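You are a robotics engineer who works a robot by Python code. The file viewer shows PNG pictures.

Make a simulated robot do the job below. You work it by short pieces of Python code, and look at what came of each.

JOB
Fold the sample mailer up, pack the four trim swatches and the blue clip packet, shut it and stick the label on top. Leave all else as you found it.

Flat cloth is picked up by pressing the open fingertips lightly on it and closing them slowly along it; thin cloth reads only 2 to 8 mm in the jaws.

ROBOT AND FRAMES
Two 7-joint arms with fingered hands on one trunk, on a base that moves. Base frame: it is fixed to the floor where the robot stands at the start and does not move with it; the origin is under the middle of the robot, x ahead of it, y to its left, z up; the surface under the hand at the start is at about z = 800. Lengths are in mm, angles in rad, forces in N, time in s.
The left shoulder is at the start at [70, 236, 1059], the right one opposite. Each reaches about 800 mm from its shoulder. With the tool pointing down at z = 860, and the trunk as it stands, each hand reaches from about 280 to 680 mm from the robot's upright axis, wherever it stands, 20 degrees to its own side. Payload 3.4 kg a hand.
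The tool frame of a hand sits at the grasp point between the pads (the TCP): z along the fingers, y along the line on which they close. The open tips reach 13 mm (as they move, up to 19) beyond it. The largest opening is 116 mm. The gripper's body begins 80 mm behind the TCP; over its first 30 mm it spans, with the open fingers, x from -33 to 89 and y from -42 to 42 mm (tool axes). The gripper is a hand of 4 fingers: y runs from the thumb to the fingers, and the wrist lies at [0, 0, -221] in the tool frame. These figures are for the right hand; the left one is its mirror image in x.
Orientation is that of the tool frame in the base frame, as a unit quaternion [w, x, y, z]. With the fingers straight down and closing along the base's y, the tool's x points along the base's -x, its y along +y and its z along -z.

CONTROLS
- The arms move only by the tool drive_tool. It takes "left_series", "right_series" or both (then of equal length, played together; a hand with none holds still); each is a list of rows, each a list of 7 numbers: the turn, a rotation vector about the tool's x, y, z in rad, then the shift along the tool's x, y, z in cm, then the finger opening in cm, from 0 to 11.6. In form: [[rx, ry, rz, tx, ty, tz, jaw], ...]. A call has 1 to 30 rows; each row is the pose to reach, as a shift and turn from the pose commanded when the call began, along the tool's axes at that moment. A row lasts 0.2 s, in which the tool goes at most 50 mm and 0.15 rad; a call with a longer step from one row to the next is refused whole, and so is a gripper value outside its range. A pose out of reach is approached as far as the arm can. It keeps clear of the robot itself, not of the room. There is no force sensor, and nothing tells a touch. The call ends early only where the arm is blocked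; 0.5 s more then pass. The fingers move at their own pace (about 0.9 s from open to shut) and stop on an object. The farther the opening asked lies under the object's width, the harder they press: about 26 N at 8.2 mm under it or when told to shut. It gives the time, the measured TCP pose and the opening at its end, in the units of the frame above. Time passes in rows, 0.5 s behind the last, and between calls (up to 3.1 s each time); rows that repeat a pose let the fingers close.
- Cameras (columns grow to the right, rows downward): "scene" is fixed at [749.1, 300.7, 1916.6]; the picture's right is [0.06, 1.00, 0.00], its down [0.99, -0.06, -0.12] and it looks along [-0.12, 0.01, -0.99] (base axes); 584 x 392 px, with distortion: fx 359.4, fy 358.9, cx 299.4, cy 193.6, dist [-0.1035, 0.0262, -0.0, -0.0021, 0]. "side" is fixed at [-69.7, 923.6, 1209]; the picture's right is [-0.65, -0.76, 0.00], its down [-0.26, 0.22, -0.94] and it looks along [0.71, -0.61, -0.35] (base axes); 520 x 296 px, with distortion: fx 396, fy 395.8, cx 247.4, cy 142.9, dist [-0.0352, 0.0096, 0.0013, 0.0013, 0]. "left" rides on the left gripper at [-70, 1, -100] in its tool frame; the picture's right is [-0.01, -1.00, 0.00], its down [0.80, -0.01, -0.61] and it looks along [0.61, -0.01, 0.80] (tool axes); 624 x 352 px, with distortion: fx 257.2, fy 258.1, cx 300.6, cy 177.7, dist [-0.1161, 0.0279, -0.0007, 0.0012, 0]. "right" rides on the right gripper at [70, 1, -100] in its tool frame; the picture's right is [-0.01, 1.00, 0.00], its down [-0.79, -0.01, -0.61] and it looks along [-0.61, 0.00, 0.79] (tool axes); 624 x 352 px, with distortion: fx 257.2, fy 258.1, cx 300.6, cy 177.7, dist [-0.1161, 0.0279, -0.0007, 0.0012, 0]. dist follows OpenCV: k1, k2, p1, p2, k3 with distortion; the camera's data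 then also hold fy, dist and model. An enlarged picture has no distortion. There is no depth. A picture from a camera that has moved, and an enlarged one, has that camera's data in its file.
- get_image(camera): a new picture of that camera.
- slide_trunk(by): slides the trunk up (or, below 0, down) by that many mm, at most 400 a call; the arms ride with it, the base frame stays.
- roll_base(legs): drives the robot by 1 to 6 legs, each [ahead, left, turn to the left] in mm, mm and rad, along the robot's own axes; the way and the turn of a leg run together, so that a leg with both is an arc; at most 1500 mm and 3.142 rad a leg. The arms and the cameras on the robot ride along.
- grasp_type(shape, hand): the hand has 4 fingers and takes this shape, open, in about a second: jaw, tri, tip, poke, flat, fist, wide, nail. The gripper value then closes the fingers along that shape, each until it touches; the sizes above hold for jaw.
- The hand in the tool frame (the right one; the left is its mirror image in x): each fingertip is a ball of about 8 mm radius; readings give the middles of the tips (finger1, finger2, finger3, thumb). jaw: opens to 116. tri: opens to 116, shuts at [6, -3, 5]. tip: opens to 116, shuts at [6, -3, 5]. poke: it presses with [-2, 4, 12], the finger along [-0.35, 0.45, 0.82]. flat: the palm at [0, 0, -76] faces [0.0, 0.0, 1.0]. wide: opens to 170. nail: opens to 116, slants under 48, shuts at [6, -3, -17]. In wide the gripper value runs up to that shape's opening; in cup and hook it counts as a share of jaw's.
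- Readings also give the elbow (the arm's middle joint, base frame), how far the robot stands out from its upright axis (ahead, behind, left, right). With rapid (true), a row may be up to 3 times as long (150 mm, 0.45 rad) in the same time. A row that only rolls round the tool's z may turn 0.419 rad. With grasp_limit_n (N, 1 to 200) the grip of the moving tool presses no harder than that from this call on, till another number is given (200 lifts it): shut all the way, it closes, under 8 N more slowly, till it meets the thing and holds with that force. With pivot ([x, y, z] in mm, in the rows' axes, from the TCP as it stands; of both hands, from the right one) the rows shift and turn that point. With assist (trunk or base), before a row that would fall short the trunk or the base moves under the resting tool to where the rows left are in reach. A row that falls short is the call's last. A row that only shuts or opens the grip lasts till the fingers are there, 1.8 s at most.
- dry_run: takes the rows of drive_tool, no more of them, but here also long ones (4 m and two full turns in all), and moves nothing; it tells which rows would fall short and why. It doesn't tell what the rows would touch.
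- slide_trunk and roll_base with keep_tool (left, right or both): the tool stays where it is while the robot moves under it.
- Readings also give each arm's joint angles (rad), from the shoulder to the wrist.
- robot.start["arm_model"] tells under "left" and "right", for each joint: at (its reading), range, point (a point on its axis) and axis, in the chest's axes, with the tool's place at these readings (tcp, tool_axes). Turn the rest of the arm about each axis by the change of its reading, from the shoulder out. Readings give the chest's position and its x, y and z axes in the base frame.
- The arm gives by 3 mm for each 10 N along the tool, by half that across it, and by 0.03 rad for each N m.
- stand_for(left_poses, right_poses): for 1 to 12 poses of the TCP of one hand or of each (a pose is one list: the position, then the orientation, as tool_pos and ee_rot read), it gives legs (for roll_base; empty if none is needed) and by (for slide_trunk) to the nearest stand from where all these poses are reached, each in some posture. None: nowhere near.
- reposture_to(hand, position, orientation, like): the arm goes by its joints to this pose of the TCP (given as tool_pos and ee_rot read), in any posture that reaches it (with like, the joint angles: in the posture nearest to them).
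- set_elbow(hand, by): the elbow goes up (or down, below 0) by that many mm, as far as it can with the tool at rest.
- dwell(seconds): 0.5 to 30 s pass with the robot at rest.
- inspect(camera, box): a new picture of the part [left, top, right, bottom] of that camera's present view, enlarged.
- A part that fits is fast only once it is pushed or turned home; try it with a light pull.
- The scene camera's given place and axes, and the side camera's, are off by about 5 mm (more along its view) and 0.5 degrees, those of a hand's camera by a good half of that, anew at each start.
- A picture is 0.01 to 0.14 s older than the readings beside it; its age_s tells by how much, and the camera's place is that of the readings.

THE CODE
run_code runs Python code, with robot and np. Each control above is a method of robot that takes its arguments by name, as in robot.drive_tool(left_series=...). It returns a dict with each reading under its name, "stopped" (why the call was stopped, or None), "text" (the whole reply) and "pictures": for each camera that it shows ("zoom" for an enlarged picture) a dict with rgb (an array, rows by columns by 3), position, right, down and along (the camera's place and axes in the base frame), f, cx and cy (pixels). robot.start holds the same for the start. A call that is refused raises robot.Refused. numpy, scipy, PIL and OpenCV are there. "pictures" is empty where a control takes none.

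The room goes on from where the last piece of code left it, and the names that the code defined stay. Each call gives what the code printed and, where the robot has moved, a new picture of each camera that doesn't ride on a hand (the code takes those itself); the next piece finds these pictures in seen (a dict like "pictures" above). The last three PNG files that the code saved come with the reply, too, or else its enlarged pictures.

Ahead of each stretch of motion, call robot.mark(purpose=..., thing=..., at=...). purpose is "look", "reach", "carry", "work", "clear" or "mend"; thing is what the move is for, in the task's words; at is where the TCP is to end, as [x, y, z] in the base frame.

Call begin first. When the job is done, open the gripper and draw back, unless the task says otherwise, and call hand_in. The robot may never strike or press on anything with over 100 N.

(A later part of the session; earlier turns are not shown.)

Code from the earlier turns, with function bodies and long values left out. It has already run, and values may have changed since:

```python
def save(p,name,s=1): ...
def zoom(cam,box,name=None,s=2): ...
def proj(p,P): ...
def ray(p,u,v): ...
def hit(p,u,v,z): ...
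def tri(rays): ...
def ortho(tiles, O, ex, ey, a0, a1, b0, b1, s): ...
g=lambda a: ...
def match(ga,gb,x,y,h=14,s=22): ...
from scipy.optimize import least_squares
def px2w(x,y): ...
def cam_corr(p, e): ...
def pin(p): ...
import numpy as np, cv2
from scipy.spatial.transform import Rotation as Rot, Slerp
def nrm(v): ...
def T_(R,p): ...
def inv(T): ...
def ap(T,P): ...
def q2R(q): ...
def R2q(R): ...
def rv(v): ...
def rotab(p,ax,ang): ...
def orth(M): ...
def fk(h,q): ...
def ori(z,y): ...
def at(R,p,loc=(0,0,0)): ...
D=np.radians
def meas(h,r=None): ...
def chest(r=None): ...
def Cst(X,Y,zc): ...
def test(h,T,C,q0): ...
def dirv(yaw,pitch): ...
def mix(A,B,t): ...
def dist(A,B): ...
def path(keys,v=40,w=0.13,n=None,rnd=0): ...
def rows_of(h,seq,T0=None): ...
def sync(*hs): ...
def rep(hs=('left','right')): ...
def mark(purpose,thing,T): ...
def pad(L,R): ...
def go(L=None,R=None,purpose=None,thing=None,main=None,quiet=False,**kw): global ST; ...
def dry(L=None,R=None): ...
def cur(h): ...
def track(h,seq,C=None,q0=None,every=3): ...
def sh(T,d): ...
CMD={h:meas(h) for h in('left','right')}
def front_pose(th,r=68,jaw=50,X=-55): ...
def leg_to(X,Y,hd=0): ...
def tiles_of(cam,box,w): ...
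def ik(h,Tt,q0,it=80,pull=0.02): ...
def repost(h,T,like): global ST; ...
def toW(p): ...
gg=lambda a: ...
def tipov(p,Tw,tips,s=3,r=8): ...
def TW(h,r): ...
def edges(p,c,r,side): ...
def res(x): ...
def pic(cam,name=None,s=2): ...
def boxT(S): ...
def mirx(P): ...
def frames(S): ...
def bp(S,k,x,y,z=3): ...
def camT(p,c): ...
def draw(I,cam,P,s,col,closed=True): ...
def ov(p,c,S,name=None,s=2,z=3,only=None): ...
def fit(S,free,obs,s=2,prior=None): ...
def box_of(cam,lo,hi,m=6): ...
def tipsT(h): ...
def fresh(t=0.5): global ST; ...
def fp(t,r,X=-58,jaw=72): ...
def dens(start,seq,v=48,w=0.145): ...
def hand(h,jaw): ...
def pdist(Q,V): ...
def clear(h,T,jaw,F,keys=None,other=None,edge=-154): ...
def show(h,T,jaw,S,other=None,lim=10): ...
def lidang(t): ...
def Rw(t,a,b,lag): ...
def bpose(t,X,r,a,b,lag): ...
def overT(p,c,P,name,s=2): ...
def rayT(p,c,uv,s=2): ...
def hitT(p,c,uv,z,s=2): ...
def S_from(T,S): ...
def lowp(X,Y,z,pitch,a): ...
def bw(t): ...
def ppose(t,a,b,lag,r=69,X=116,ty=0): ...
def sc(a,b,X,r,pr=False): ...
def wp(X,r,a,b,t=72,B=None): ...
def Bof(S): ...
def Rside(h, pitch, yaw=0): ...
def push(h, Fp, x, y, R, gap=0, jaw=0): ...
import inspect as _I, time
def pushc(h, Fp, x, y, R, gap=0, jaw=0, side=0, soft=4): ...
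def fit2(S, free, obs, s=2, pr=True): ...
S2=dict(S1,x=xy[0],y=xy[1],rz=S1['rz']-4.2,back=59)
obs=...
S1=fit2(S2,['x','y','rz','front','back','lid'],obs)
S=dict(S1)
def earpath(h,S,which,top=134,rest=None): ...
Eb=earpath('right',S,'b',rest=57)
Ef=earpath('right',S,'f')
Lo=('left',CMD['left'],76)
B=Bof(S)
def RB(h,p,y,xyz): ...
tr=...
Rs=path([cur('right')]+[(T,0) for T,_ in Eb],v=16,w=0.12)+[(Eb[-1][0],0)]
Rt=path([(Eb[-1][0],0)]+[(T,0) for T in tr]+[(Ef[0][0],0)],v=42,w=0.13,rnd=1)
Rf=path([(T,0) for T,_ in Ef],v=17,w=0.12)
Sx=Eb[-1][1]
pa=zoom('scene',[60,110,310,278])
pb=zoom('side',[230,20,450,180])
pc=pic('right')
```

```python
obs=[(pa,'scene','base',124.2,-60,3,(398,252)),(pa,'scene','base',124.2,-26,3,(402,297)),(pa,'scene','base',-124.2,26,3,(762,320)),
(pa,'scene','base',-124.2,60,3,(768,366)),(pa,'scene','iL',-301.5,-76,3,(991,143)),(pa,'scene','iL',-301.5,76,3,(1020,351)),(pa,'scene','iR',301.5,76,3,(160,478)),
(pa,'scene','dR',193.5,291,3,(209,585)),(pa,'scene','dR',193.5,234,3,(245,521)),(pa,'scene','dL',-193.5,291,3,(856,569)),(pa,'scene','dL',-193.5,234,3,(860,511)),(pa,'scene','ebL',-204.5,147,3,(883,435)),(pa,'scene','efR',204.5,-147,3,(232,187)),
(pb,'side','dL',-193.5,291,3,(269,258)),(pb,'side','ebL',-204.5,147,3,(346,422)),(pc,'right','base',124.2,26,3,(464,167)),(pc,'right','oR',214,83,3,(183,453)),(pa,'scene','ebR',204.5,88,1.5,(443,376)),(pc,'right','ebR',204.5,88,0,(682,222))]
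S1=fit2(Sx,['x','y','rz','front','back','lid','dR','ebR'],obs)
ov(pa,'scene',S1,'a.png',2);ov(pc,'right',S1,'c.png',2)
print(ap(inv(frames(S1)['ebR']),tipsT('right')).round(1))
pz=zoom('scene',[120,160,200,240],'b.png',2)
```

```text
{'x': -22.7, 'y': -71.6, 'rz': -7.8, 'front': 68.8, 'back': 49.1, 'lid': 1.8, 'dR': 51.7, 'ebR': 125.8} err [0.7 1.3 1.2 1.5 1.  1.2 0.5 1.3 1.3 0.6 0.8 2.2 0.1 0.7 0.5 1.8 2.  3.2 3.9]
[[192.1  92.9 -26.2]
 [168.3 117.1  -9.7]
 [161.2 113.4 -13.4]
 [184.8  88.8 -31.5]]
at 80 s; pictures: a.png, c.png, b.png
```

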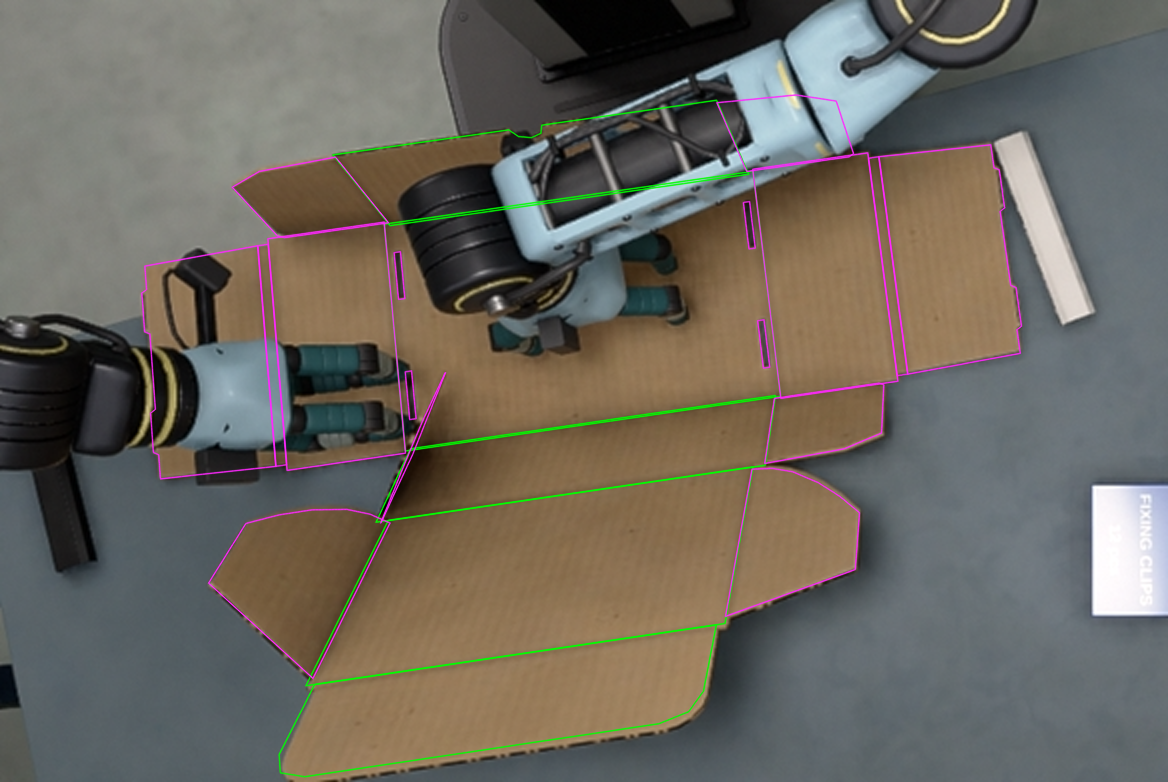

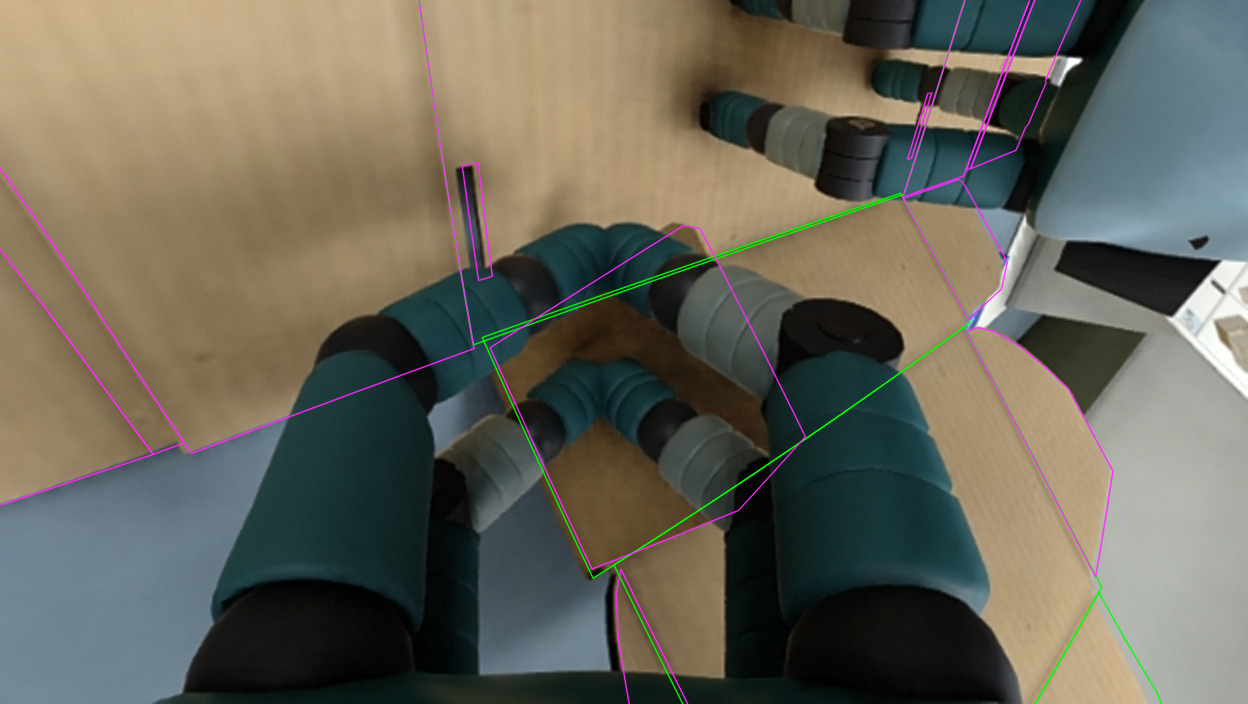

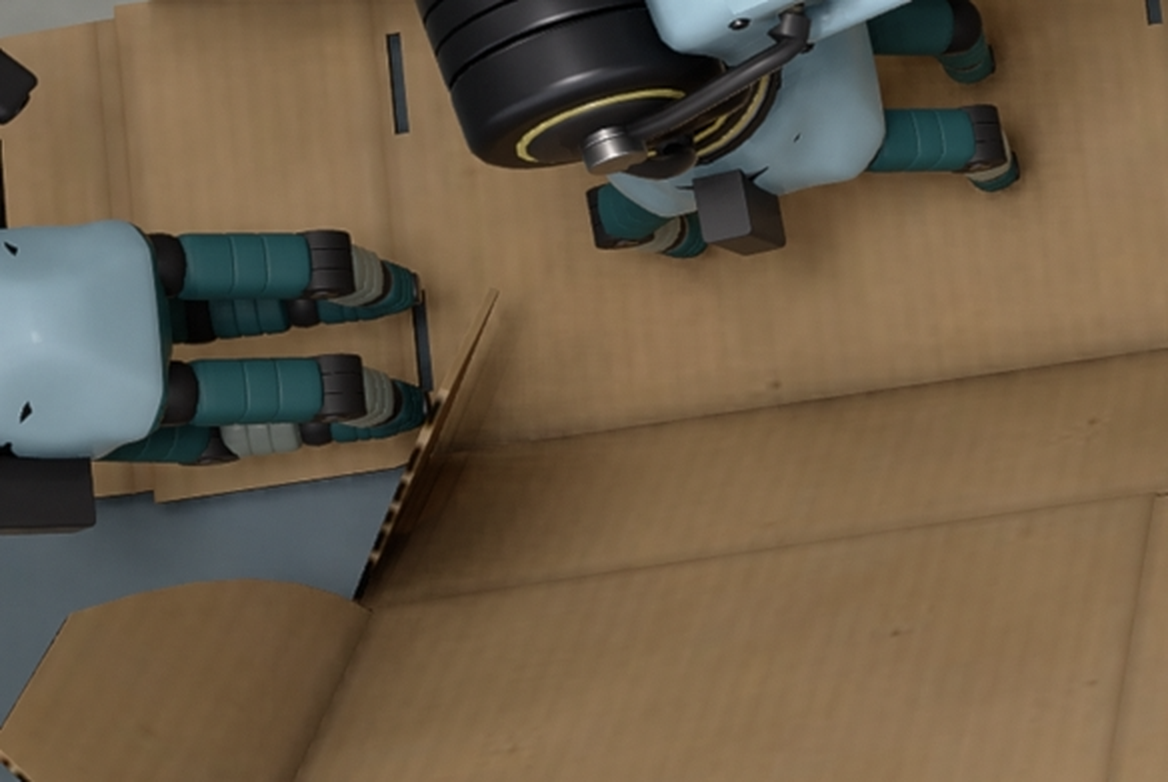

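```python
S=dict(S1);S['ebR']=65;S['back']=52;B=Bof(S)
def earpath(h,S,which,top=122,rest=None):
    m=1 if h=='right' else -1;sd='R' if m>0 else 'L';sy=1 if which=='b' else -1;wall='back' if sy>0 else 'front';out=[]
    rest=S[wall] if rest is None else rest
    for ph,gap,dw,s0,hy,pit,yw in((0,9,None,62,44,34,24),(4,0,0,58,44,35,24),(20,0,7,56,43,38,20),(38,0,7,55,41,42,15),(56,0,5,54,39,46,9),(74,0,3,54,36,49,4),(92,0,0,55,33,52,0),(108,0,-1,56,31,54,0),(top,0,-3,56,30,55,0)):
        Sx=dict(S);Sx[wall]=S[wall] if dw is None else min(rest+dw,90);Sx['e'+which+sd]=ph
        out.append((pushc(h,frames(Sx)['e'+which+sd],m*(127.5+s0),sy*(81.5+hy),Bof(S)[:3,:3]@Rside(h,pit,-sy*yw),gap),Sx))
    return out
def chk(h,seq,S,start=None,other=None,k=3,skip=()):
    p=cur(h) if start is None else start;best={};F=frames(S)
    for i,s_ in enumerate(seq):
        for t in np.arange(1,k+1)/k:
            d,nm=clear(h,mix(p[0],s_[0],t),p[1]+(s_[1]-p[1])*t,F,other=other)
            for key,v in d.items():
                if key in skip or key.startswith('slot'): continue
                j=int(np.argmin(v))
                if key not in best or v[j]<best[key][0]: best[key]=(round(float(v[j]),1),str(nm[j]) if len(v)==len(nm) else j,i)
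        p=s_
    print(h,{k_:v for k_,v in sorted(best.items(),key=lambda a:a[1][0]) if v[0]<16})
Ef=earpath('right',S,'f')
tr=[RB('right',50,4,[185,0,58]),RB('right',42,14,[240,-70,54]),RB('right',36,22,[240,-132,42]),RB('right',34,24,[212,-154,36])]
Rt=path([cur('right')]+[(T,0) for T in tr]+[(Ef[0][0],0)],v=38,w=0.13,rnd=1)
Rf=path([(T,0) for T,_ in Ef],v=16,w=0.12)
chk('right',Rt,S,other=Lo)
for T,Sx in Ef: print(T[:3,3].round(0),end=' ');show('right',T,0,Sx,other=Lo,lim=10)
print(len(Rt),len(Rf));dry(R=Rt+Rf)
```

```text
right {'ebR': (-10.1, 'b-2', 0), 'efR': (2.5, 'b+3', 8)}
[ 146. -231.   33.] [ 144. -219.   38.] [ 146. -199.   44.] [ 144. -182.   46.] [ 137. -168.   48.] [ 128. -153.   50.] [ 115. -130.   52.] [ 101. -113.   51.] [  87. -114.   51.] 9 10
every row is in reach
right fingertips at the last pose, as now bent (base frame): [[492.0, -175.0, 851.0], [530.0, -173.0, 851.0], [531.0, -180.0, 846.0], [493.0, -183.0, 847.0]]
at 80 s; pictures: scene, side
```

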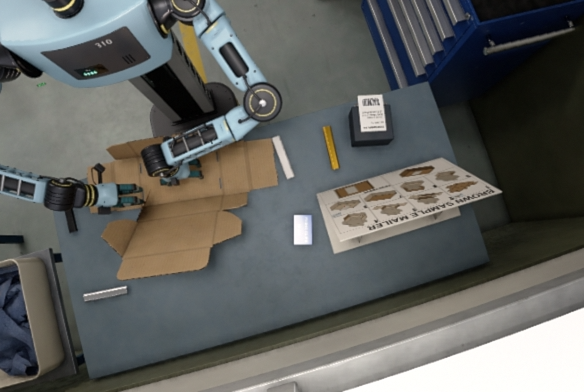

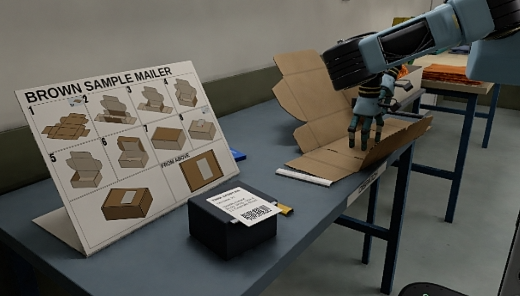

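```python
def RBt(h,p,y,xyz,loc,Bx=None):
    Bx=B if Bx is None else Bx
    return at(Bx[:3,:3]@Rside(h,p,y),ap(Bx,xyz),loc)
tipBU=[-19,8,5]   # right hand: upper tip on the side away from the camera
Pre=RBt('right',10,14,[322,-64,-6],tipBU)
ex=[RB('right',50,3,[185,-25,58]),RB('right',34,9,[275,-55,58]),RB('right',18,13,[332,-82,26]),Pre]
Rx=path([(Ef[-1][0],0)]+[(T,0) for T in ex],v=40,w=0.12,rnd=1)
chk('right',Rx,dict(S,efR=62),start=(Ef[-1][0],0),other=Lo)
print([T[:3,3].round(0).tolist() for T,_ in Rx])
tr[-1]=RB('right',34,24,[214,-160,36])
Rt=path([cur('right')]+[(T,0) for T in tr]+[(sh(Ef[0][0],[0,-3,0]),0)],v=38,w=0.13,rnd=1)
Rall=Rt+Rf+[(Ef[-1][0],0)]+Rx;print(len(Rall))
dry(R=Rall[:30] if len(Rall)<=30 else Rall[-30:])
```

```text
right {'efR': (-9.5, 'c-1', 0), 'iR': (8.5, 'b+0', 7), 'table': (15.6, 'b-0', 6)}
[[126.0, -118.0, 55.0], [162.0, -127.0, 57.0], [197.0, -141.0, 58.0], [229.0, -157.0, 56.0], [256.0, -172.0, 49.0], [277.0, -186.0, 36.0], [288.0, -195.0, 16.0], [286.0, -199.0, -13.0]]
28
right hand would fall short: row 8, 27, 28 (row 8: joint 3 at its end (1 is at the shoulder); short by 20.0 mm and 0.035 rad; another posture of the arm reaches the last pose; with assist the robot looks for a place from which the rows are in reach)
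right fingertips at the last pose, as now bent (base frame): [[455.0, -385.0, 792.0], [493.0, -392.0, 791.0], [493.0, -393.0, 783.0], [455.0, -388.0, 784.0]]
at 80 s; pictures: scene, side
```

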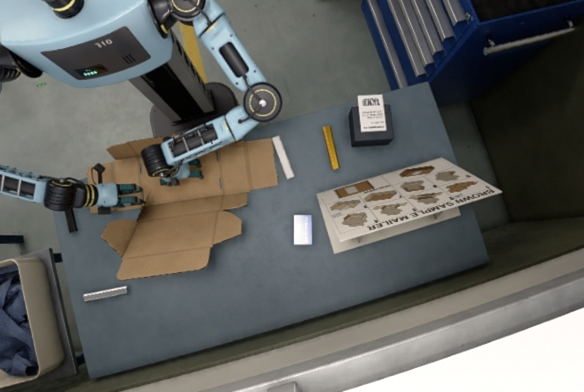

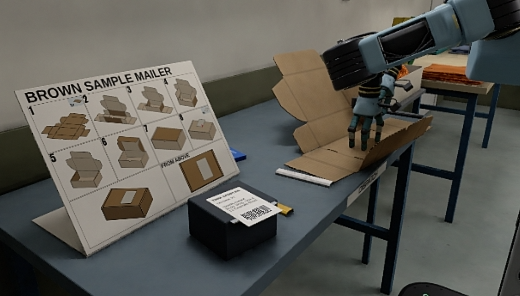

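```python
for j in robot.start['arm_model']['right']['joints'] if 'joints' in robot.start['arm_model']['right'] else []:
    print(np.round(j['range'],2),end=' ')
print()
def dryt(L=None,R=None):
    kw={}
    if L is not None and R is not None: L,R=pad(L,R)
    if L is not None: kw['left_series']=rows_of('left',L)
    if R is not None: kw['right_series']=rows_of('right',R)
    t=robot.dry_run(**kw)['text'];return ' | '.join(l for l in t.split('\n') if 'fingertips' not in l)[:330]
def earpath(h,S,which,top=122,rest=None,ys=1.0):
    m=1 if h=='right' else -1;sd='R' if m>0 else 'L';sy=1 if which=='b' else -1;wall='back' if sy>0 else 'front';out=[]
    rest=S[wall] if rest is None else rest
    for ph,gap,dw,s0,hy,pit,yw in((0,11,None,63,44,38,24),(4,0,0,60,44,38,24),(20,0,7,57,43,40,20),(38,0,7,55,41,43,15),(56,0,5,54,39,46,9),(74,0,3,54,36,49,4),(92,0,0,55,33,52,0),(108,0,-1,56,31,54,0),(top,0,-3,56,30,55,0)):
        Sx=dict(S);Sx[wall]=S[wall] if dw is None else min(rest+dw,90);Sx['e'+which+sd]=ph
        out.append((pushc(h,frames(Sx)['e'+which+sd],m*(127.5+s0),sy*(81.5+hy),Bof(S)[:3,:3]@Rside(h,pit,-sy*yw*ys),gap),Sx))
    return out
Ef=earpath('right',S,'f',ys=0.6)
for T,Sx in Ef: print(T[:3,3].round(0),end=' ');show('right',T,0,Sx,other=Lo,lim=6)
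tr=[RB('right',50,2,[185,0,58]),RB('right',44,7,[240,-70,54]),RB('right',40,11,[242,-132,42]),RB('right',38,14,[216,-156,36])]
Rt=path([cur('right')]+[(T,0) for T in tr]+[(Ef[0][0],0)],v=38,w=0.13,rnd=1)
Rf=path([(T,0) for T,_ in Ef],v=16,w=0.12)
chk('right',Rt,S,other=Lo)
for pit,yw in((10,8),(10,2),(14,0),(10,-4),(20,0)):
    Pre=RBt('right',pit,yw,[322,-66,-6],tipBU)
    ex=[RB('right',50,0,[185,-25,58]),RB('right',36,yw/2,[275,-58,58]),RB('right',pit+8,yw,[332,-84,26]),Pre]
    Rx=path([(Ef[-1][0],0)]+[(T,0) for T in ex],v=40,w=0.12,rnd=1)
    Rall=Rt+Rf+[(Ef[-1][0],0)]+Rx
    print(pit,yw,len(Rall),dryt(R=Rall[:30]));chk('right',Rx[2:],dict(S,efR=62),start=Rx[1],other=Lo)
```

```text
[ 150. -234.   34.] [ 149. -219.   39.] [ 150. -199.   44.] [ 146. -182.   46.] [ 138. -168.   49.] [ 128. -154.   50.] [ 115. -130.   52.] [ 101. -113.   51.] [  87. -114.   51.] right {'ebR': (-10.0, 'b-2', 0), 'efR': (2.0, 'b+3', 8)}
10 8 29 every row is in reach
right {'iR': (9.5, 'b+0', 6)}
10 2 28 every row is in reach
right {'table': (8.3, 'block', 5), 'iR': (8.6, 'b+0', 5)}
14 0 28 every row is in reach
right {'table': (7.4, 'block', 5), 'iR': (8.5, 'b+0', 5)}
10 -4 28 every row is in reach
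right {'table': (-2.5, 'block', 5), 'iR': (8.3, 'b+0', 5)}
20 0 28 every row is in reach
right {'iR': (8.4, 'b+0', 5), 'table': (14.5, 'block', 5)}
at 80 s; pictures: scene, side
```

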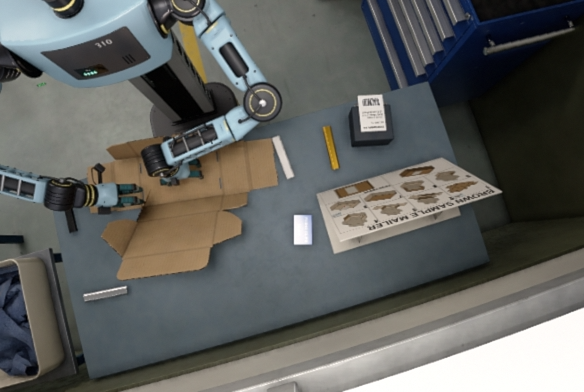

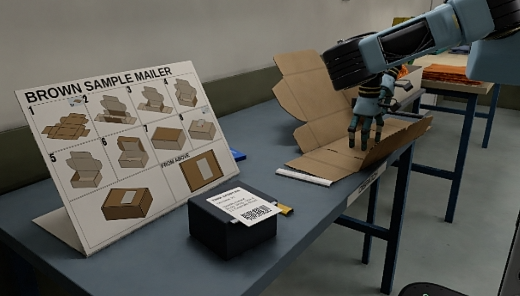

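```python
pit,yw=12,8
Pre=RBt('right',pit,yw,[322,-66,-6],tipBU)
ex=[RB('right',50,0,[185,-25,58]),RB('right',36,yw/2,[275,-58,58]),RB('right',pit+8,yw,[332,-84,26]),Pre]
Rx=path([(Ef[-1][0],0)]+[(T,0) for T in ex],v=40,w=0.12,rnd=1)
Rall=Rt+Rf+[(Ef[-1][0],0)]+Rx;print(len(Rall))
mark('work','right back ear of the sample mailer',CMD['right']);ST=robot.dwell(seconds=4)
go(L=[(sh(CMD['left'],[0,0,-2.5]),76)],R=Rall,purpose='work',thing='right front ear of the sample mailer',main='right')
Sx=dict(S,efR=62)
pa=zoom('scene',[60,110,310,278]);ov(pa,'scene',Sx,'a.png',2)
pb=zoom('side',[230,20,450,180]);ov(pb,'side',Sx,'b.png',2)
pc=pic('right');ov(pc,'right',Sx,'c.png',2)
```

```text
28
t 91.3 rows 28
left at [-41.9 -68.4  14. ] off [0.8 2.6 7.5] 0.01 gap 76.1 q [ 1.12  0.48 -1.61  1.92  1.11 -1.48 -0.17] tips [[-19, 47, 4], [19, 45, 5], [19, -46, 4], [-18, -45, 5]]
right at [ 290.3 -201.1  -13.3] off [ 1.8 -0.4 -0.5] 0.01 gap 0.0 q [-0.63  0.35  0.53  1.54 -1.25  1.74  1.1 ] tips [[19, 5, 4], [-19, 4, 4], [-19, -5, 4], [20, -4, 3]]
at 91 s; pictures: scene, side, a.png, b.png, c.png
```

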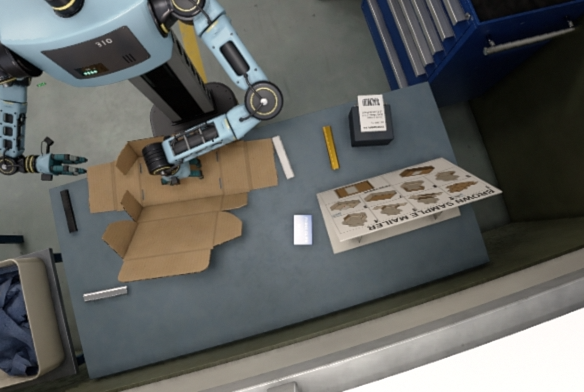

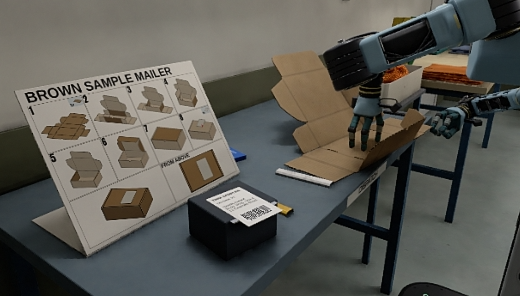

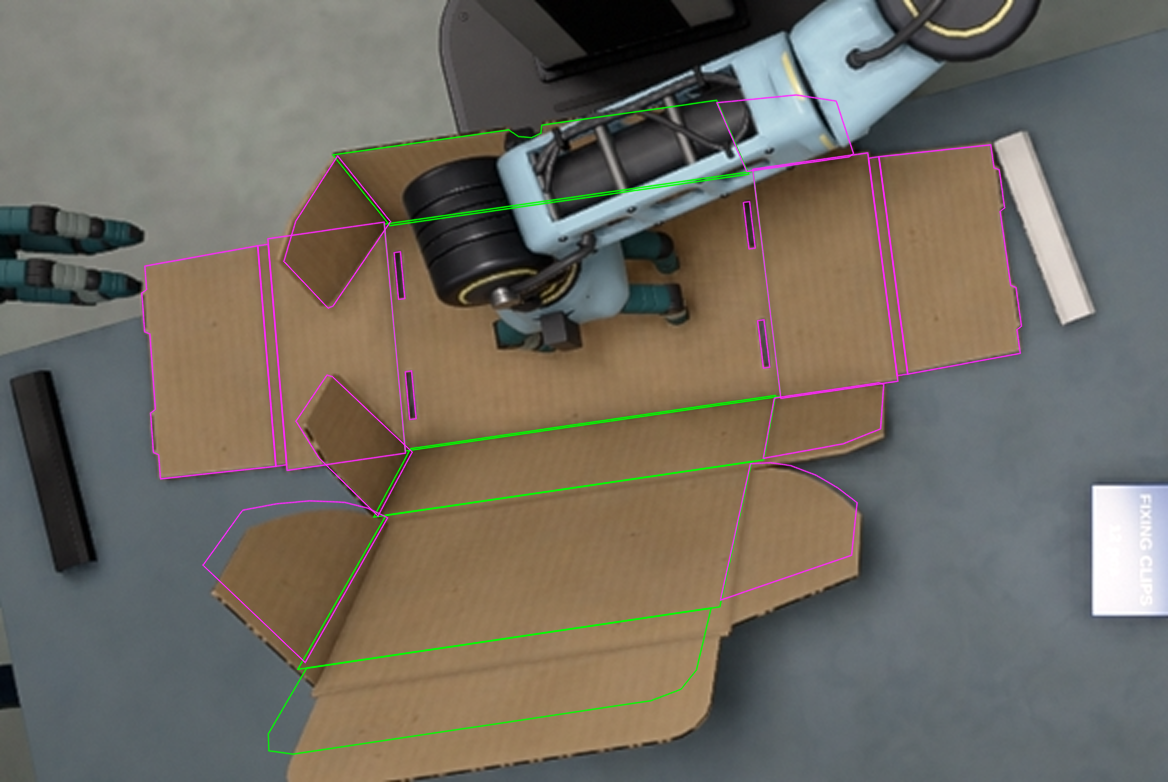

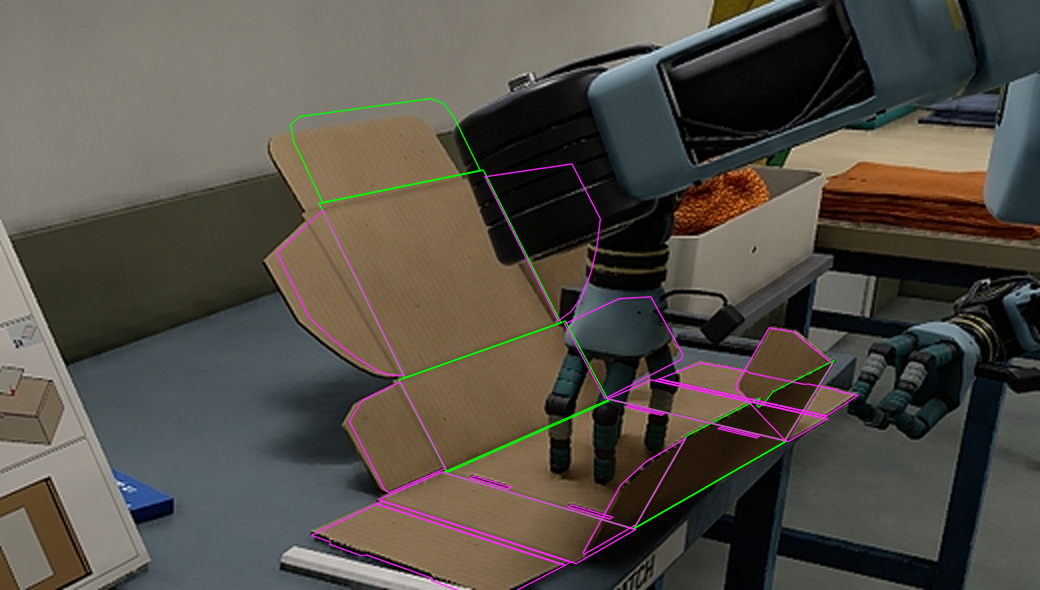

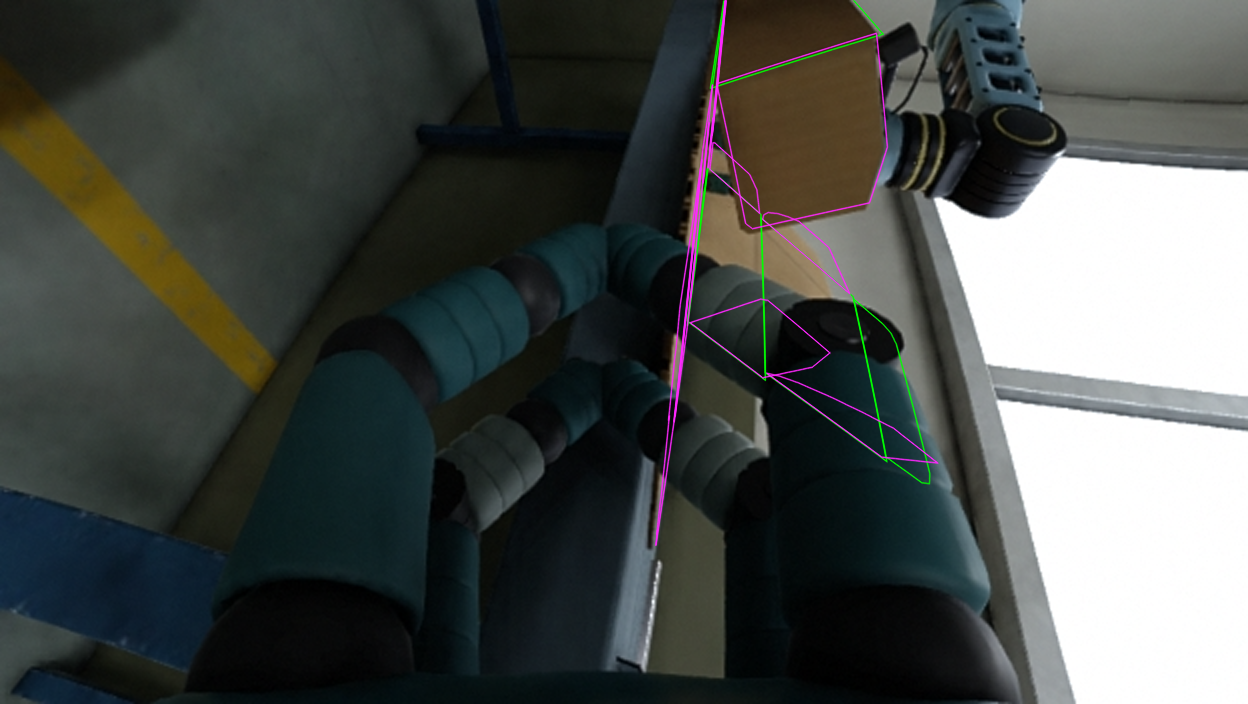

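```python
S=dict(S,efR=60,ebR=65,back=48,dR=52)
hp=hand('left',116);print([np.shape(a) for a in hp])
Pq,rq,nq=hp
for a,b,c in zip(Pq,rq,nq):
    if c[:2] in('c+',) or c[0] not in 'cb' or c in('cam','body','block'): print(c,np.round(a,0),b,end='; ')
from scipy.spatial.transform import Rotation as Rot
S0={k:v for k,v in S.items() if k not in('x','y','rz')};S0.update(x=0,y=0,rz=0)
def Rleft(p,yaw,roll):
    z=np.array([np.cos(D(p))*np.cos(D(yaw)),np.cos(D(p))*np.sin(D(yaw)),-np.sin(D(p))]);y=np.array([-np.sin(D(yaw)),np.cos(D(yaw)),0])
    R=ori(z,y);return R@Rot.from_rotvec([0,0,D(roll)]).as_matrix()
print();print(Rleft(30,0,15).round(2))
```

```text
[(50, 4), (50,)]
Traceback (most recent call last):
  File "code86", line 3, in <module>
    Pq,rq,nq=hp
    ^^^^^^^^
ValueError: not enough values to unpack (expected 3, got 2)
at 91 s; pictures: none, as the robot has not moved
```

```python
for jw in(116,0):
  Pq,nq=hand('left',jw)
  for a,c in zip(Pq,nq):
    if c[:2] in('c+',) or (jw and (c[0] not in 'cb' or c in('cam','body','block'))): print(c,np.round(a,0),end='; ')
  print()
from scipy.spatial.transform import Rotation as Rot
S0={k:v for k,v in S.items() if k not in('x','y','rz')};S0.update(x=0,y=0,rz=0)
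def Rleft(p,yaw,roll):
    z=np.array([np.cos(D(p))*np.cos(D(yaw)),np.cos(D(p))*np.sin(D(yaw)),-np.sin(D(p))]);y=np.array([-np.sin(D(yaw)),np.cos(D(yaw)),0])
    R=ori(z,y);return R@Rot.from_rotvec([0,0,D(roll)]).as_matrix()
print();print(Rleft(30,0,-15).round(2))
print(list(clear('left',np.eye(4),116,frames(S0))[0].keys()))
t0=time.time();[clear('left',np.eye(4),116,frames(S0),keys=['back','lid','ebL','dL','base','oL']) for _ in range(50)];print((time.time()-t0)/50)
print(robot.start['arm_model']['left'].keys() if isinstance(robot.start['arm_model']['left'],dict) else None)
```

```text
c+0 [-19.  66.   5.   8.]; c+1 [-19.  63.  -5.   8.]; c+2 [-19.  60. -15.   9.]; c+3 [-19.  58. -25.   9.]; c+4 [-19.  55. -35.  10.]; c+5 [-19.  52. -45.  11.]; c+p [-19.  43. -56.  10.]; c+p [-19.  34. -67.  10.]; c+p [-19.  25. -78.  10.]; body [-15. -24. -94.  18.]; body [-15.   0. -94.  18.]; body [-15.  24. -94.  18.]; body [ 15. -24. -94.  18.]; body [ 15.   0. -94.  18.]; body [ 15.  24. -94.  18.]; neck [   0.    0. -118.   35.]; neck [   0.    0. -145.   35.]; neck [   0.    0. -172.   35.]; wrist [   0.    0. -221.   52.]; cam [ -72.    0. -100.   19.]; cam [ -45.    0. -103.    9.]; block [  42.    0. -100.   14.]; block [  42.    0. -118.   14.]; 
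c+0 [-19.   8.   5.   8.]; c+1 [-19.  14.  -4.   8.]; c+2 [-19.  20. -13.   9.]; c+3 [-19.  27. -22.   9.]; c+4 [-19.  33. -31.  10.]; c+5 [-19.  39. -40.  11.]; c+p [-19.  34. -53.  10.]; c+p [-19.  30. -65.  10.]; c+p [-19.  25. -78.  10.]; 

[[-0.48 -0.13  0.87]
 [-0.26  0.97  0.  ]
 [-0.84 -0.22 -0.5 ]]
['base', 'front', 'back', 'lid', 'tuck', 'efR', 'ebR', 'oR', 'sR', 'iR', 'dR', 'efL', 'ebL', 'oL', 'sL', 'iL', 'dL', 'table']
0.002099747657775879
dict_keys(['at', 'range', 'point', 'axis', 'slides', 'tcp', 'tool_axes'])
at 91 s; pictures: none, as the robot has not moved
```

```python
print(np.round(robot.start['arm_model']['left']['range'],2).tolist())
Ws=[48,62,76,91];Fs={w:frames(dict(S0,back=w)) for w in Ws};KEY=['back','lid','ebL','dL','base','oL']
nq=hand('left',116)[1];ix={n:i for i,n in reversed(list(enumerate(nq)))}
def Lpose(P,p,yw,ro,j): return at(Rleft(p,yw,ro),[P[0],P[1],11],[19,-(j/2+8),5])
def evalL(P,v,w):
    T=Lpose(P,*v);d,_=clear('left',T,v[3],Fs[w],keys=KEY,edge=-1e3)
    tp=ap(inv(Fs[w]['back']),ap(T,np.array([[-19,v[3]/2+8,5],[19,v[3]/2+8,5]])))
    return T,d,tp
def resid(x,fixjaw=None):
    P=x[:2];e=[];prev=None
    for k,w in enumerate(Ws):
        v=x[2+4*k:6+4*k];T,d,tp=evalL(P,v,w)
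        for key,val in d.items():
            m=np.full(len(val),6.0)
            if key in('base','oL','table'): m[ix['b-0']]=-9;m[ix['b-1']]=1;m[ix['b-2']]=4
            if key in('back','lid','ebL','dL') and w>48: m[ix['c+0']]=-3;m[ix['c+1']]=1;m[ix['c+2']]=4
            e+=list(np.maximum(m-val,0))
        e.append(2*(tp[0,2]+(8 if w>48 else 15)))
        e.append(np.maximum(-118-tp[0,0],0));e.append(0.5*np.maximum(81.5+45-tp[0,1],0));e.append(np.maximum(tp[1,2]+12,0))
        e+=[0.03*(v[0]-45),0.02*v[1],0.02*v[2]]
        if prev is not None: e+=list(np.array([.1,.1,.05,.03])*(v-prev))
        prev=v
    e.append(0.3*np.maximum(-108-P[0],0))
    return np.array(e)
best=[]
for p0,y0,r0 in((30,0,15),(25,-15,20),(35,15,20),(45,-25,25),(20,0,5)):
    x0=np.r_[-120,-5,np.tile([p0,y0,r0,105],4)].astype(float);x0[5]=114;x0[17]=90
    lo=np.r_[-128,-70,np.tile([5,-60,-10,40],4)];hi=np.r_[-40,70,np.tile([85,60,60,116],4)]
    so=least_squares(resid,x0,bounds=(lo,hi),diff_step=1e-3,max_nfev=40,x_scale=5)
    print(round(so.cost,1),so.x.round(0));best.append((so.cost,so.x))
```

```text
[[-1.15, 2.97], [-0.4, 2.57], [-2.57, 2.57], [0.03, 2.51], [-2.86, 2.86], [-2.01, 2.01], [-3.0, 3.0]]
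1070.1 [-128.   14.   80.   50.   60.  110.   52.   22.   28.  103.   37.   39.   41.  116.   30.   13.   16.   72.]
942.7 [-120.    5.   79.   39.   45.  116.   80.   36.   60.  116.   45.   45.   43.  116.   29.   45.   45.  108.]
971.5 [-126.    7.   77.   60.   51.  109.   64.   51.   47.  104.   44.   54.   48.  116.   18.   17.   22.   88.]
1553.0 [-96.   5.  78.  37.  41. 116.  80.  36.  60. 116.  84.  22.  55. 116.  53.  30.  60. 116.]
1045.7 [-128.   25.   64.    5.    6.   92.   44.   42.   39.  116.   17.   12.   20.   89.    7.   -3.   31.   85.]
at 91 s; pictures: none, as the robot has not moved
```

```python
def repL(P,v,w):
    T,d,tp=evalL(P,v,w);print(w,np.round(v),T[:3,3].round(0),tp.round(0).tolist(),{k:(round(float(a.min())),str(nq[np.argmin(a)])) for k,a in d.items() if a.min()<8})
for c,x in best[:2]+best[4:]:
    for k,w in enumerate(Ws): repL(x[:2],x[2+4*k:6+4*k],w)
    print()
for w,v in((48,[30,0,5,116]),(62,[30,0,10,110]),(91,[25,0,15,90])): repL([-125,-5],np.array(v,float),w)
```

```text
48 [ 80.  50.  60. 110.] [-99.  71.  27.] [[-70.0, 137.0, -13.0], [-107.0, 140.0, -20.0]] {'back': (-7, 'c+2'), 'lid': (1, 'b+3'), 'ebL': (6, 'b+3'), 'dL': (5, 'b+3'), 'base': (0, 'b-0'), 'oL': (1, 'b-0'), 'table': (3, 'b-0')}
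62 [ 52.  22.  28. 103.] [-115.   67.   42.] [[-96.0, 157.0, -4.0], [-128.0, 141.0, -20.0]] {'back': (-9, 'c+1'), 'lid': (-7, 'c+1'), 'ebL': (-10, 'b+3'), 'dL': (4, 'c+2'), 'base': (0, 'b-0'), 'oL': (1, 'b-0'), 'table': (3, 'b-0')}
76 [ 37.  39.  41. 116.] [-128.   63.   60.] [[-122.0, 188.0, -8.0], [-151.0, 167.0, -21.0]] {'lid': (-2, 'c+1'), 'ebL': (4, 'b+2'), 'dL': (-8, 'c+1'), 'base': (0, 'b-0'), 'oL': (1, 'b-0'), 'table': (3, 'b-0')}
91 [30. 13. 16. 72.] [-126.   52.   40.] [[-115.0, 143.0, -11.0], [-135.0, 112.0, -17.0]] {'back': (2, 'c+1'), 'ebL': (-7, 'b+p'), 'dL': (4, 'c+p'), 'base': (0, 'b-0'), 'oL': (1, 'b-0'), 'table': (3, 'b-0')}

48 [ 79.  39.  45. 116.] [-95.  67.  27.] [[-69.0, 138.0, -14.0], [-107.0, 138.0, -20.0]] {'back': (-7, 'c+2'), 'lid': (4, 'b+3'), 'ebL': (6, 'b+3'), 'base': (0, 'b-0'), 'oL': (5, 'b-0'), 'table': (3, 'b-0')}
62 [ 80.  36.  60. 116.] [-78.  57.  28.] [[-34.0, 124.0, -8.0], [-68.0, 128.0, -23.0]] {'back': (-9, 'b+3'), 'lid': (1, 'b+4'), 'base': (0, 'b-0'), 'oL': (5, 'b-0'), 'table': (3, 'b-0')}
76 [ 45.  45.  43. 116.] [-118.   57.   56.] [[-111.0, 179.0, -8.0], [-144.0, 161.0, -17.0]] {'back': (8, 'c+0'), 'lid': (-8, 'c+1'), 'ebL': (-2, 'b+2'), 'dL': (-6, 'c+1'), 'base': (0, 'b-0'), 'oL': (5, 'b-0'), 'table': (3, 'b-0')}
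91 [ 29.  45.  45. 108.] [-125.   44.   63.] [[-123.0, 191.0, -7.0], [-152.0, 167.0, -17.0]] {'lid': (0, 'c+1'), 'ebL': (5, 'b+2'), 'dL': (-8, 'c+1'), 'base': (0, 'b-0'), 'oL': (5, 'b-0'), 'table': (3, 'b-0')}

48 [64.  5.  6. 92.] [-112.   78.   26.] [[-92.0, 138.0, -15.0], [-126.0, 126.0, -27.0]] {'back': (-7, 'c+2'), 'lid': (-2, 'c+3'), 'ebL': (-10, 'b+4'), 'dL': (4, 'c+4'), 'base': (0, 'b-0'), 'oL': (1, 'b-0'), 'table': (3, 'b-0')}
62 [ 44.  42.  39. 116.] [-128.   78.   55.] [[-122.0, 186.0, -5.0], [-153.0, 170.0, -18.0]] {'lid': (-3, 'c+1'), 'ebL': (3, 'b+2'), 'dL': (-8, 'c+1'), 'base': (0, 'b-0'), 'oL': (1, 'b-0'), 'table': (3, 'b-0')}
76 [17. 12. 20. 89.] [-132.   68.   47.] [[-126.0, 165.0, -10.0], [-139.0, 134.0, -29.0]] {'back': (2, 'c+1'), 'lid': (4, 'c+0'), 'ebL': (-8, 'b+p'), 'dL': (-1, 'c+2'), 'base': (0, 'b-0'), 'oL': (1, 'b-0'), 'table': (3, 'b-0')}
91 [ 7. -3. 31. 85.] [-126.   58.   54.] [[-115.0, 175.0, -10.0], [-118.0, 142.0, -29.0]] {'back': (6, 'c+0'), 'lid': (3, 'c+0'), 'ebL': (-2, 'body'), 'dL': (3, 'c+1'), 'base': (0, 'b-0'), 'oL': (1, 'b-0'), 'table': (3, 'b-0')}

48 [ 30.   0.   5. 116.] [-117.   59.   35.] [[-100.0, 148.0, 5.0], [-119.0, 126.0, -19.0]] {'back': (-6, 'c+0'), 'lid': (7, 'c+0'), 'ebL': (-10, 'b+4'), 'base': (0, 'b-0'), 'oL': (2, 'b-0'), 'table': (3, 'b-0')}
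62 [ 30.   0.  10. 110.] [-115.   54.   39.] [[-95.0, 150.0, 3.0], [-114.0, 124.0, -18.0]] {'back': (-8, 'c+0'), 'lid': (3, 'c+2'), 'ebL': (-12, 'b+5'), 'dL': (5, 'c+3'), 'base': (0, 'b-0'), 'oL': (2, 'b-0'), 'table': (3, 'b-0')}
91 [25.  0. 15. 90.] [-116.   41.   42.] [[-98.0, 149.0, -6.0], [-113.0, 116.0, -15.0]] {'back': (-4, 'c+3'), 'lid': (-2, 'c+3'), 'ebL': (-11, 'b+p'), 'dL': (-4, 'c+5'), 'base': (0, 'b-0'), 'oL': (2, 'b-0'), 'table': (3, 'b-0')}
at 91 s; pictures: none, as the robot has not moved
```

```python
for dl in(0,52):
    Fs={w:frames(dict(S0,back=w,ebL=65,dL=dl)) for w in Ws};best=[]
    for p0,y0,r0,Yi in((25,0,10,-5),(20,-15,10,0),(30,-25,15,10)):
        x0=np.r_[-120,Yi,np.tile([p0,y0,r0,105],4)].astype(float);x0[5]=115;x0[17]=90
        so=least_squares(resid,x0,bounds=(lo,hi),diff_step=1e-3,max_nfev=40,x_scale=5)
        print(dl,round(so.cost,1),so.x.round(0));best.append((so.cost,so.x))
    c,x=min(best,key=lambda a:a[0])
    for k,w in enumerate(Ws): repL(x[:2],x[2+4*k:6+4*k],w)
```

```text
0 818.0 [-119.    0.   32.   -0.   -1.  116.   55.   28.   24.  107.   16.    7.    2.   89.   13.    8.   10.   82.]
0 967.5 [-128.    1.   38.   -7.   -0.  116.   60.   25.   24.  105.   19.    3.    2.   88.   21.    6.   10.   80.]
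0 472.0 [-127.   -1.   62.   11.    8.  116.   61.   29.   26.  107.   52.   43.   44.  113.   35.    0.    4.   80.]
48 [ 62.  11.   8. 116.] [-117.   65.   28.] [[-103.0, 141.0, -12.0], [-137.0, 128.0, -23.0]] {'back': (-7, 'c+2'), 'lid': (5, 'c+2'), 'ebL': (0, 'body'), 'dL': (8, 'c+3'), 'base': (0, 'b-0'), 'oL': (1, 'b-0'), 'table': (3, 'b-0')}
62 [ 61.  29.  26. 107.] [-118.   58.   37.] [[-105.0, 145.0, -7.0], [-139.0, 130.0, -15.0]] {'back': (-9, 'c+1'), 'lid': (1, 'c+2'), 'ebL': (4, 'b+p'), 'dL': (5, 'c+2'), 'base': (0, 'b-0'), 'oL': (1, 'b-0'), 'table': (3, 'b-0')}
76 [ 52.  43.  44. 113.] [-119.   53.   51.] [[-106.0, 168.0, -7.0], [-139.0, 152.0, -15.0]] {'back': (-2, 'c+1'), 'lid': (-9, 'c+1'), 'dL': (-1, 'c+2'), 'base': (0, 'b-0'), 'oL': (1, 'b-0'), 'table': (3, 'b-0')}
91 [35.  0.  4. 80.] [-119.   46.   32.] [[-103.0, 127.0, -10.0], [-124.0, 96.0, -12.0]] {'back': (2, 'c+0'), 'ebL': (3, 'c+3'), 'dL': (5, 'c+p'), 'base': (0, 'b-0'), 'oL': (1, 'b-0'), 'table': (3, 'b-0')}
52 925.0 [-125.   -1.   34.   -6.   -1.  116.   58.   29.   28.  110.   16.    3.    2.   90.   14.    3.   10.   83.]
52 997.5 [-128.   -2.   37.   -8.   -1.  116.   61.   24.   24.  108.   16.    1.    2.   91.   16.    3.   10.   83.]
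52 433.3 [-128.   -0.   62.   11.    8.  116.   61.   27.   26.  107.   51.   46.   49.  116.   24.    8.    9.   80.]
48 [ 62.  11.   8. 116.] [-118.   65.   29.] [[-103.0, 142.0, -12.0], [-137.0, 128.0, -23.0]] {'back': (-7, 'c+2'), 'lid': (5, 'c+2'), 'ebL': (0, 'body'), 'dL': (6, 'c+4'), 'base': (0, 'b-0'), 'oL': (1, 'b-0'), 'table': (3, 'b-0')}
62 [ 61.  27.  26. 107.] [-117.   58.   37.] [[-102.0, 145.0, -7.0], [-136.0, 131.0, -16.0]] {'back': (-9, 'c+1'), 'lid': (1, 'c+2'), 'ebL': (3, 'b+p'), 'dL': (3, 'c+5'), 'base': (0, 'b-0'), 'oL': (1, 'b-0'), 'table': (3, 'b-0')}
76 [ 51.  46.  49. 116.] [-118.   52.   54.] [[-103.0, 174.0, -4.0], [-137.0, 160.0, -14.0]] {'back': (1, 'c+0'), 'lid': (-8, 'c+1'), 'ebL': (6, 'b+1'), 'dL': (3, 'c+2'), 'base': (0, 'b-0'), 'oL': (1, 'b-0'), 'table': (3, 'b-0')}
91 [24.  8.  9. 80.] [-128.   45.   37.] [[-119.0, 139.0, -9.0], [-135.0, 105.0, -12.0]] {'back': (0, 'c+1'), 'ebL': (0, 'c+1'), 'dL': (6, 'cam'), 'base': (0, 'b-0'), 'oL': (1, 'b-0'), 'table': (3, 'b-0')}
at 91 s; pictures: none, as the robot has not moved
```

```python
nr=hand('right',50)[1];ixr={n:i for i,n in reversed(list(enumerate(nr)))}
print(hand('right',50)[0][[ixr['c+0'],ixr['c-0'],ixr['b+0'],ixr['cam']]])
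def side_state(Sb,sd,th,be,**kw):
    Sx=dict(Sb);Sx['o'+sd]=th;s1=min(be*0.75,90) if be<=120 else 90;Sx['s'+sd]=s1;Sx['i'+sd]=be-s1;Sx.update(kw);return Sx
def from_tips(A,Bk,U1,h='right'):
    # A: lower tip on the camera side, Bk: other lower tip, U1: upper tip on the camera side
    A,Bk,U1=map(np.array,(A,Bk,U1));x=nrm(A-Bk)*(1 if h=='right' else -1);y=U1-A;y=y-x*(y@x);L=np.linalg.norm(y);y=y/L
    R=np.c_[x,y,np.cross(x,y)];c=(A+Bk)/2+y*L/2
    return at(R,c,[0,0,5]),L-16
stages=[(0,0,69),(8,0,69),(20,0,69),(35,0,69),(50,0,69),(63,0,69),(75,0,72),(84,0,82),(90,0,90),(90,14,90),(90,28,90),(90,42,90)]
def tipset(T,j): return ap(T,np.array([[19,j/2+8,5],[-19,j/2+8,5],[19,-j/2-8,5],[-19,-j/2-8,5]]))   # U1,U2,A,Bk
def solveR(Sx,T0,j0,tgt,corner,wprev=1.0,prev=None,keys=None):
    F=frames(Sx);Fi=inv(F['iR']);Ff=inv(F['front']);Fo=inv(F['oR'])
    def mk(x): return T_(Rot.from_rotvec(x[:3]/100).as_matrix()@T0[:3,:3],T0[:3,3]+x[3:6]),x[6]
    def r(x):
        T,j=mk(x);tp=tipset(T,j);u=ap(Fi,tp[:2]);w=np.exp((u[:,2]-u[:,2].max())/3);c=(w[:,None]*u).sum(0)/w.sum()
        e=[3*(u[:,2].max()+7.5),0.6*(c[0]-tgt[0]),0.1*(c[1]-tgt[1]),max(-66-c[1],0)]
        d,_=clear('right',T,j,F,keys=keys or ['front','efR','oR','sR','iR','dR','ebR','base'],edge=-1e3)
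        for k,v in d.items():
            m=np.full(len(v),5.0)
            if k=='iR':
                for q in('c+','b+'): m[ixr[q+'0']]=-2;m[ixr[q+'1']]=1;m[ixr[q+'2']]=3
            if corner is not None and k in('front','efR','oR','sR'):
                for q in('c-','b-'): m[ixr[q+'0']]=-2;m[ixr[q+'1']]=0.5;m[ixr[q+'2']]=2
            e+=list(np.maximum(m-v,0))
        if corner is not None:
            a=ap(Ff,tp[2]);b=ap(Fo,tp[3])
            e+=[3*(a[2]+8),1.0*(a[0]-corner[0]),0.25*(-a[1]-81.5-corner[1]),2*(b[2]+8+corner[2]),0.1*(b[0]-131.5-corner[1]+6)]
        e+=list(wprev*np.array([.08,.08,.08,0.01,0.01,0.01,.03])*(x-np.r_[np.zeros(6),j0]))
        return np.array(e)
    so=least_squares(r,np.r_[np.zeros(6),min(max(j0,1),115)],bounds=(np.r_[[-200]*6,0],np.r_[[200]*6,116]),diff_step=None,max_nfev=60)
    T,j=mk(so.x);return T,j,so.cost
T9,j9=from_tips((120.5,-92.5,68),(143.5,-64.5,56),(142.5,-64,160))
Sx=side_state(S0,'R',90,0,front=90,efR=90,ebR=90)
KR={}
T,j,c=solveR(Sx,T9,j9,(288,-55),(118,62,1.5));KR[0]=(T,j)
def repR(T,j,Sx,c=0):
    tp=tipset(T,j);z=T[:3,2];d,_=clear('right',T,j,frames(Sx),edge=-1e3)
    print('c%.0f'%c,'TCP',T[:3,3].round(0),'jaw %.0f pitch %.0f yaw %.0f'%(j,np.degrees(np.arcsin(-z[2])),np.degrees(np.arctan2(z[1],-z[0]))),'tips',tp.round(0).astype(int).tolist(),{k:(round(float(a.min())),str(nr[np.argmin(a)])) for k,a in d.items() if a.min()<6})
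repR(T,j,Sx,c)
for be,rr,bk in((14,288,48),(28,287,48),(42,286,48),(56,284,62),(70,283,77),(84,282,89),(100,280,90),(116,277,90),(132,274,90),(148,270,90),(164,267,90),(180,265,90)):
    Sx=side_state(S0,'R',90,be,front=90,efR=90,ebR=90,back=bk)
    T,j,c=solveR(Sx,T,j,(rr,-35),(118,60 if be<90 else 60-(be-90)*0.17,1.5 if be<120 else 0));KR[be]=(T,j);print(be,end=' ');repR(T,j,Sx,c)
```

```text
[[  19.   33.    5.    8.]
 [  19.  -33.    5.    8.]
 [ -19.   33.    5.    8.]
 [  72.    0. -100.   19.]]
c1 TCP [145. -66. 104.] jaw 85 pitch 2 yaw 42 tips [[140, -61, 158], [165, -35, 144], [118, -91, 64], [142, -65, 50]] {'front': (0, 'c-0'), 'efR': (4, 'c-0'), 'oR': (1, 'b-0'), 'iR': (-1, 'c+0')}
14 c2 TCP [136. -58. 105.] jaw 91 pitch 15 yaw 38 tips [[123, -44, 158], [147, -19, 144], [118, -91, 62], [143, -65, 48]] {'front': (0, 'c-0'), 'efR': (4, 'c-0'), 'oR': (2, 'b-0'), 'iR': (0, 'c+0')}
28 c1 TCP [128. -54. 104.] jaw 90 pitch 23 yaw 35 tips [[106, -39, 153], [131, -13, 141], [118, -91, 62], [143, -65, 50]] {'front': (0, 'c-0'), 'efR': (4, 'c-0'), 'oR': (2, 'b-0'), 'iR': (0, 'c+0')}
42 c1 TCP [120. -53. 101.] jaw 87 pitch 32 yaw 33 tips [[91, -38, 145], [115, -10, 135], [118, -91, 61], [142, -64, 52]] {'front': (0, 'c-0'), 'efR': (4, 'c-0'), 'oR': (1, 'b-0'), 'iR': (0, 'c+0')}
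56 c1 TCP [114. -52.  97.] jaw 82 pitch 40 yaw 32 tips [[78, -38, 133], [103, -10, 126], [118, -91, 61], [142, -63, 54]] {'front': (0, 'c-0'), 'efR': (4, 'c-0'), 'oR': (1, 'b-0'), 'iR': (0, 'c+0')}
70 c1 TCP [107. -53.  92.] jaw 78 pitch 50 yaw 33 tips [[67, -40, 119], [92, -11, 116], [118, -91, 60], [142, -62, 56]] {'front': (0, 'c-0'), 'efR': (4, 'c-0'), 'oR': (1, 'b-0'), 'iR': (0, 'c+0')}
84 c2 TCP [103. -54.  86.] jaw 73 pitch 60 yaw 41 tips [[59, -42, 103], [83, -13, 104], [118, -91, 59], [142, -62, 59]] {'front': (0, 'c-0'), 'efR': (4, 'c-0'), 'oR': (1, 'b-0'), 'iR': (0, 'c+0')}
100 c3 TCP [100. -54.  77.] jaw 67 pitch 69 yaw 63 tips [[56, -44, 83], [80, -15, 89], [118, -91, 56], [142, -62, 62]] {'front': (0, 'c-0'), 'efR': (4, 'c-0'), 'oR': (1, 'b-0'), 'iR': (0, 'c+0')}
116 c4 TCP [ 99. -54.  68.] jaw 63 pitch 72 yaw 105 tips [[57, -43, 63], [81, -15, 73], [119, -91, 53], [142, -63, 64]] {'front': (0, 'c-0'), 'efR': (3, 'c-0'), 'oR': (1, 'b-0'), 'sR': (3, 'b-2'), 'iR': (0, 'b+0')}
132 c4 TCP [ 99. -54.  58.] jaw 60 pitch 86 yaw 88 tips [[57, -47, 54], [80, -16, 56], [119, -91, 50], [141, -60, 53]] {'front': (0, 'c-0'), 'efR': (4, 'c-0'), 'oR': (0, 'b-0'), 'sR': (5, 'b-3'), 'iR': (-1, 'b+0')}
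148 c1 TCP [104. -57.  54.] jaw 47 pitch 87 yaw 176 tips [[68, -53, 47], [91, -23, 48], [118, -91, 49], [141, -61, 50]] {'front': (0, 'c-0'), 'efR': (4, 'c-1'), 'oR': (0, 'b-0'), 'iR': (-1, 'b+0')}
164 c1 TCP [110. -61.  50.] jaw 32 pitch 85 yaw -153 tips [[80, -62, 42], [103, -32, 43], [118, -91, 46], [141, -61, 47]] {'front': (0, 'c-0'), 'efR': (4, 'c-1'), 'oR': (0, 'b-0'), 'iR': (0, 'b+0')}
180 c4 TCP [115. -65.  47.] jaw 20 pitch 81 yaw -157 tips [[90, -68, 39], [115, -39, 41], [117, -91, 44], [141, -62, 46]] {'front': (0, 'c-0'), 'efR': (3, 'b+0'), 'oR': (0, 'b-0'), 'iR': (0, 'b+0')}
at 91 s; pictures: none, as the robot has not moved
```

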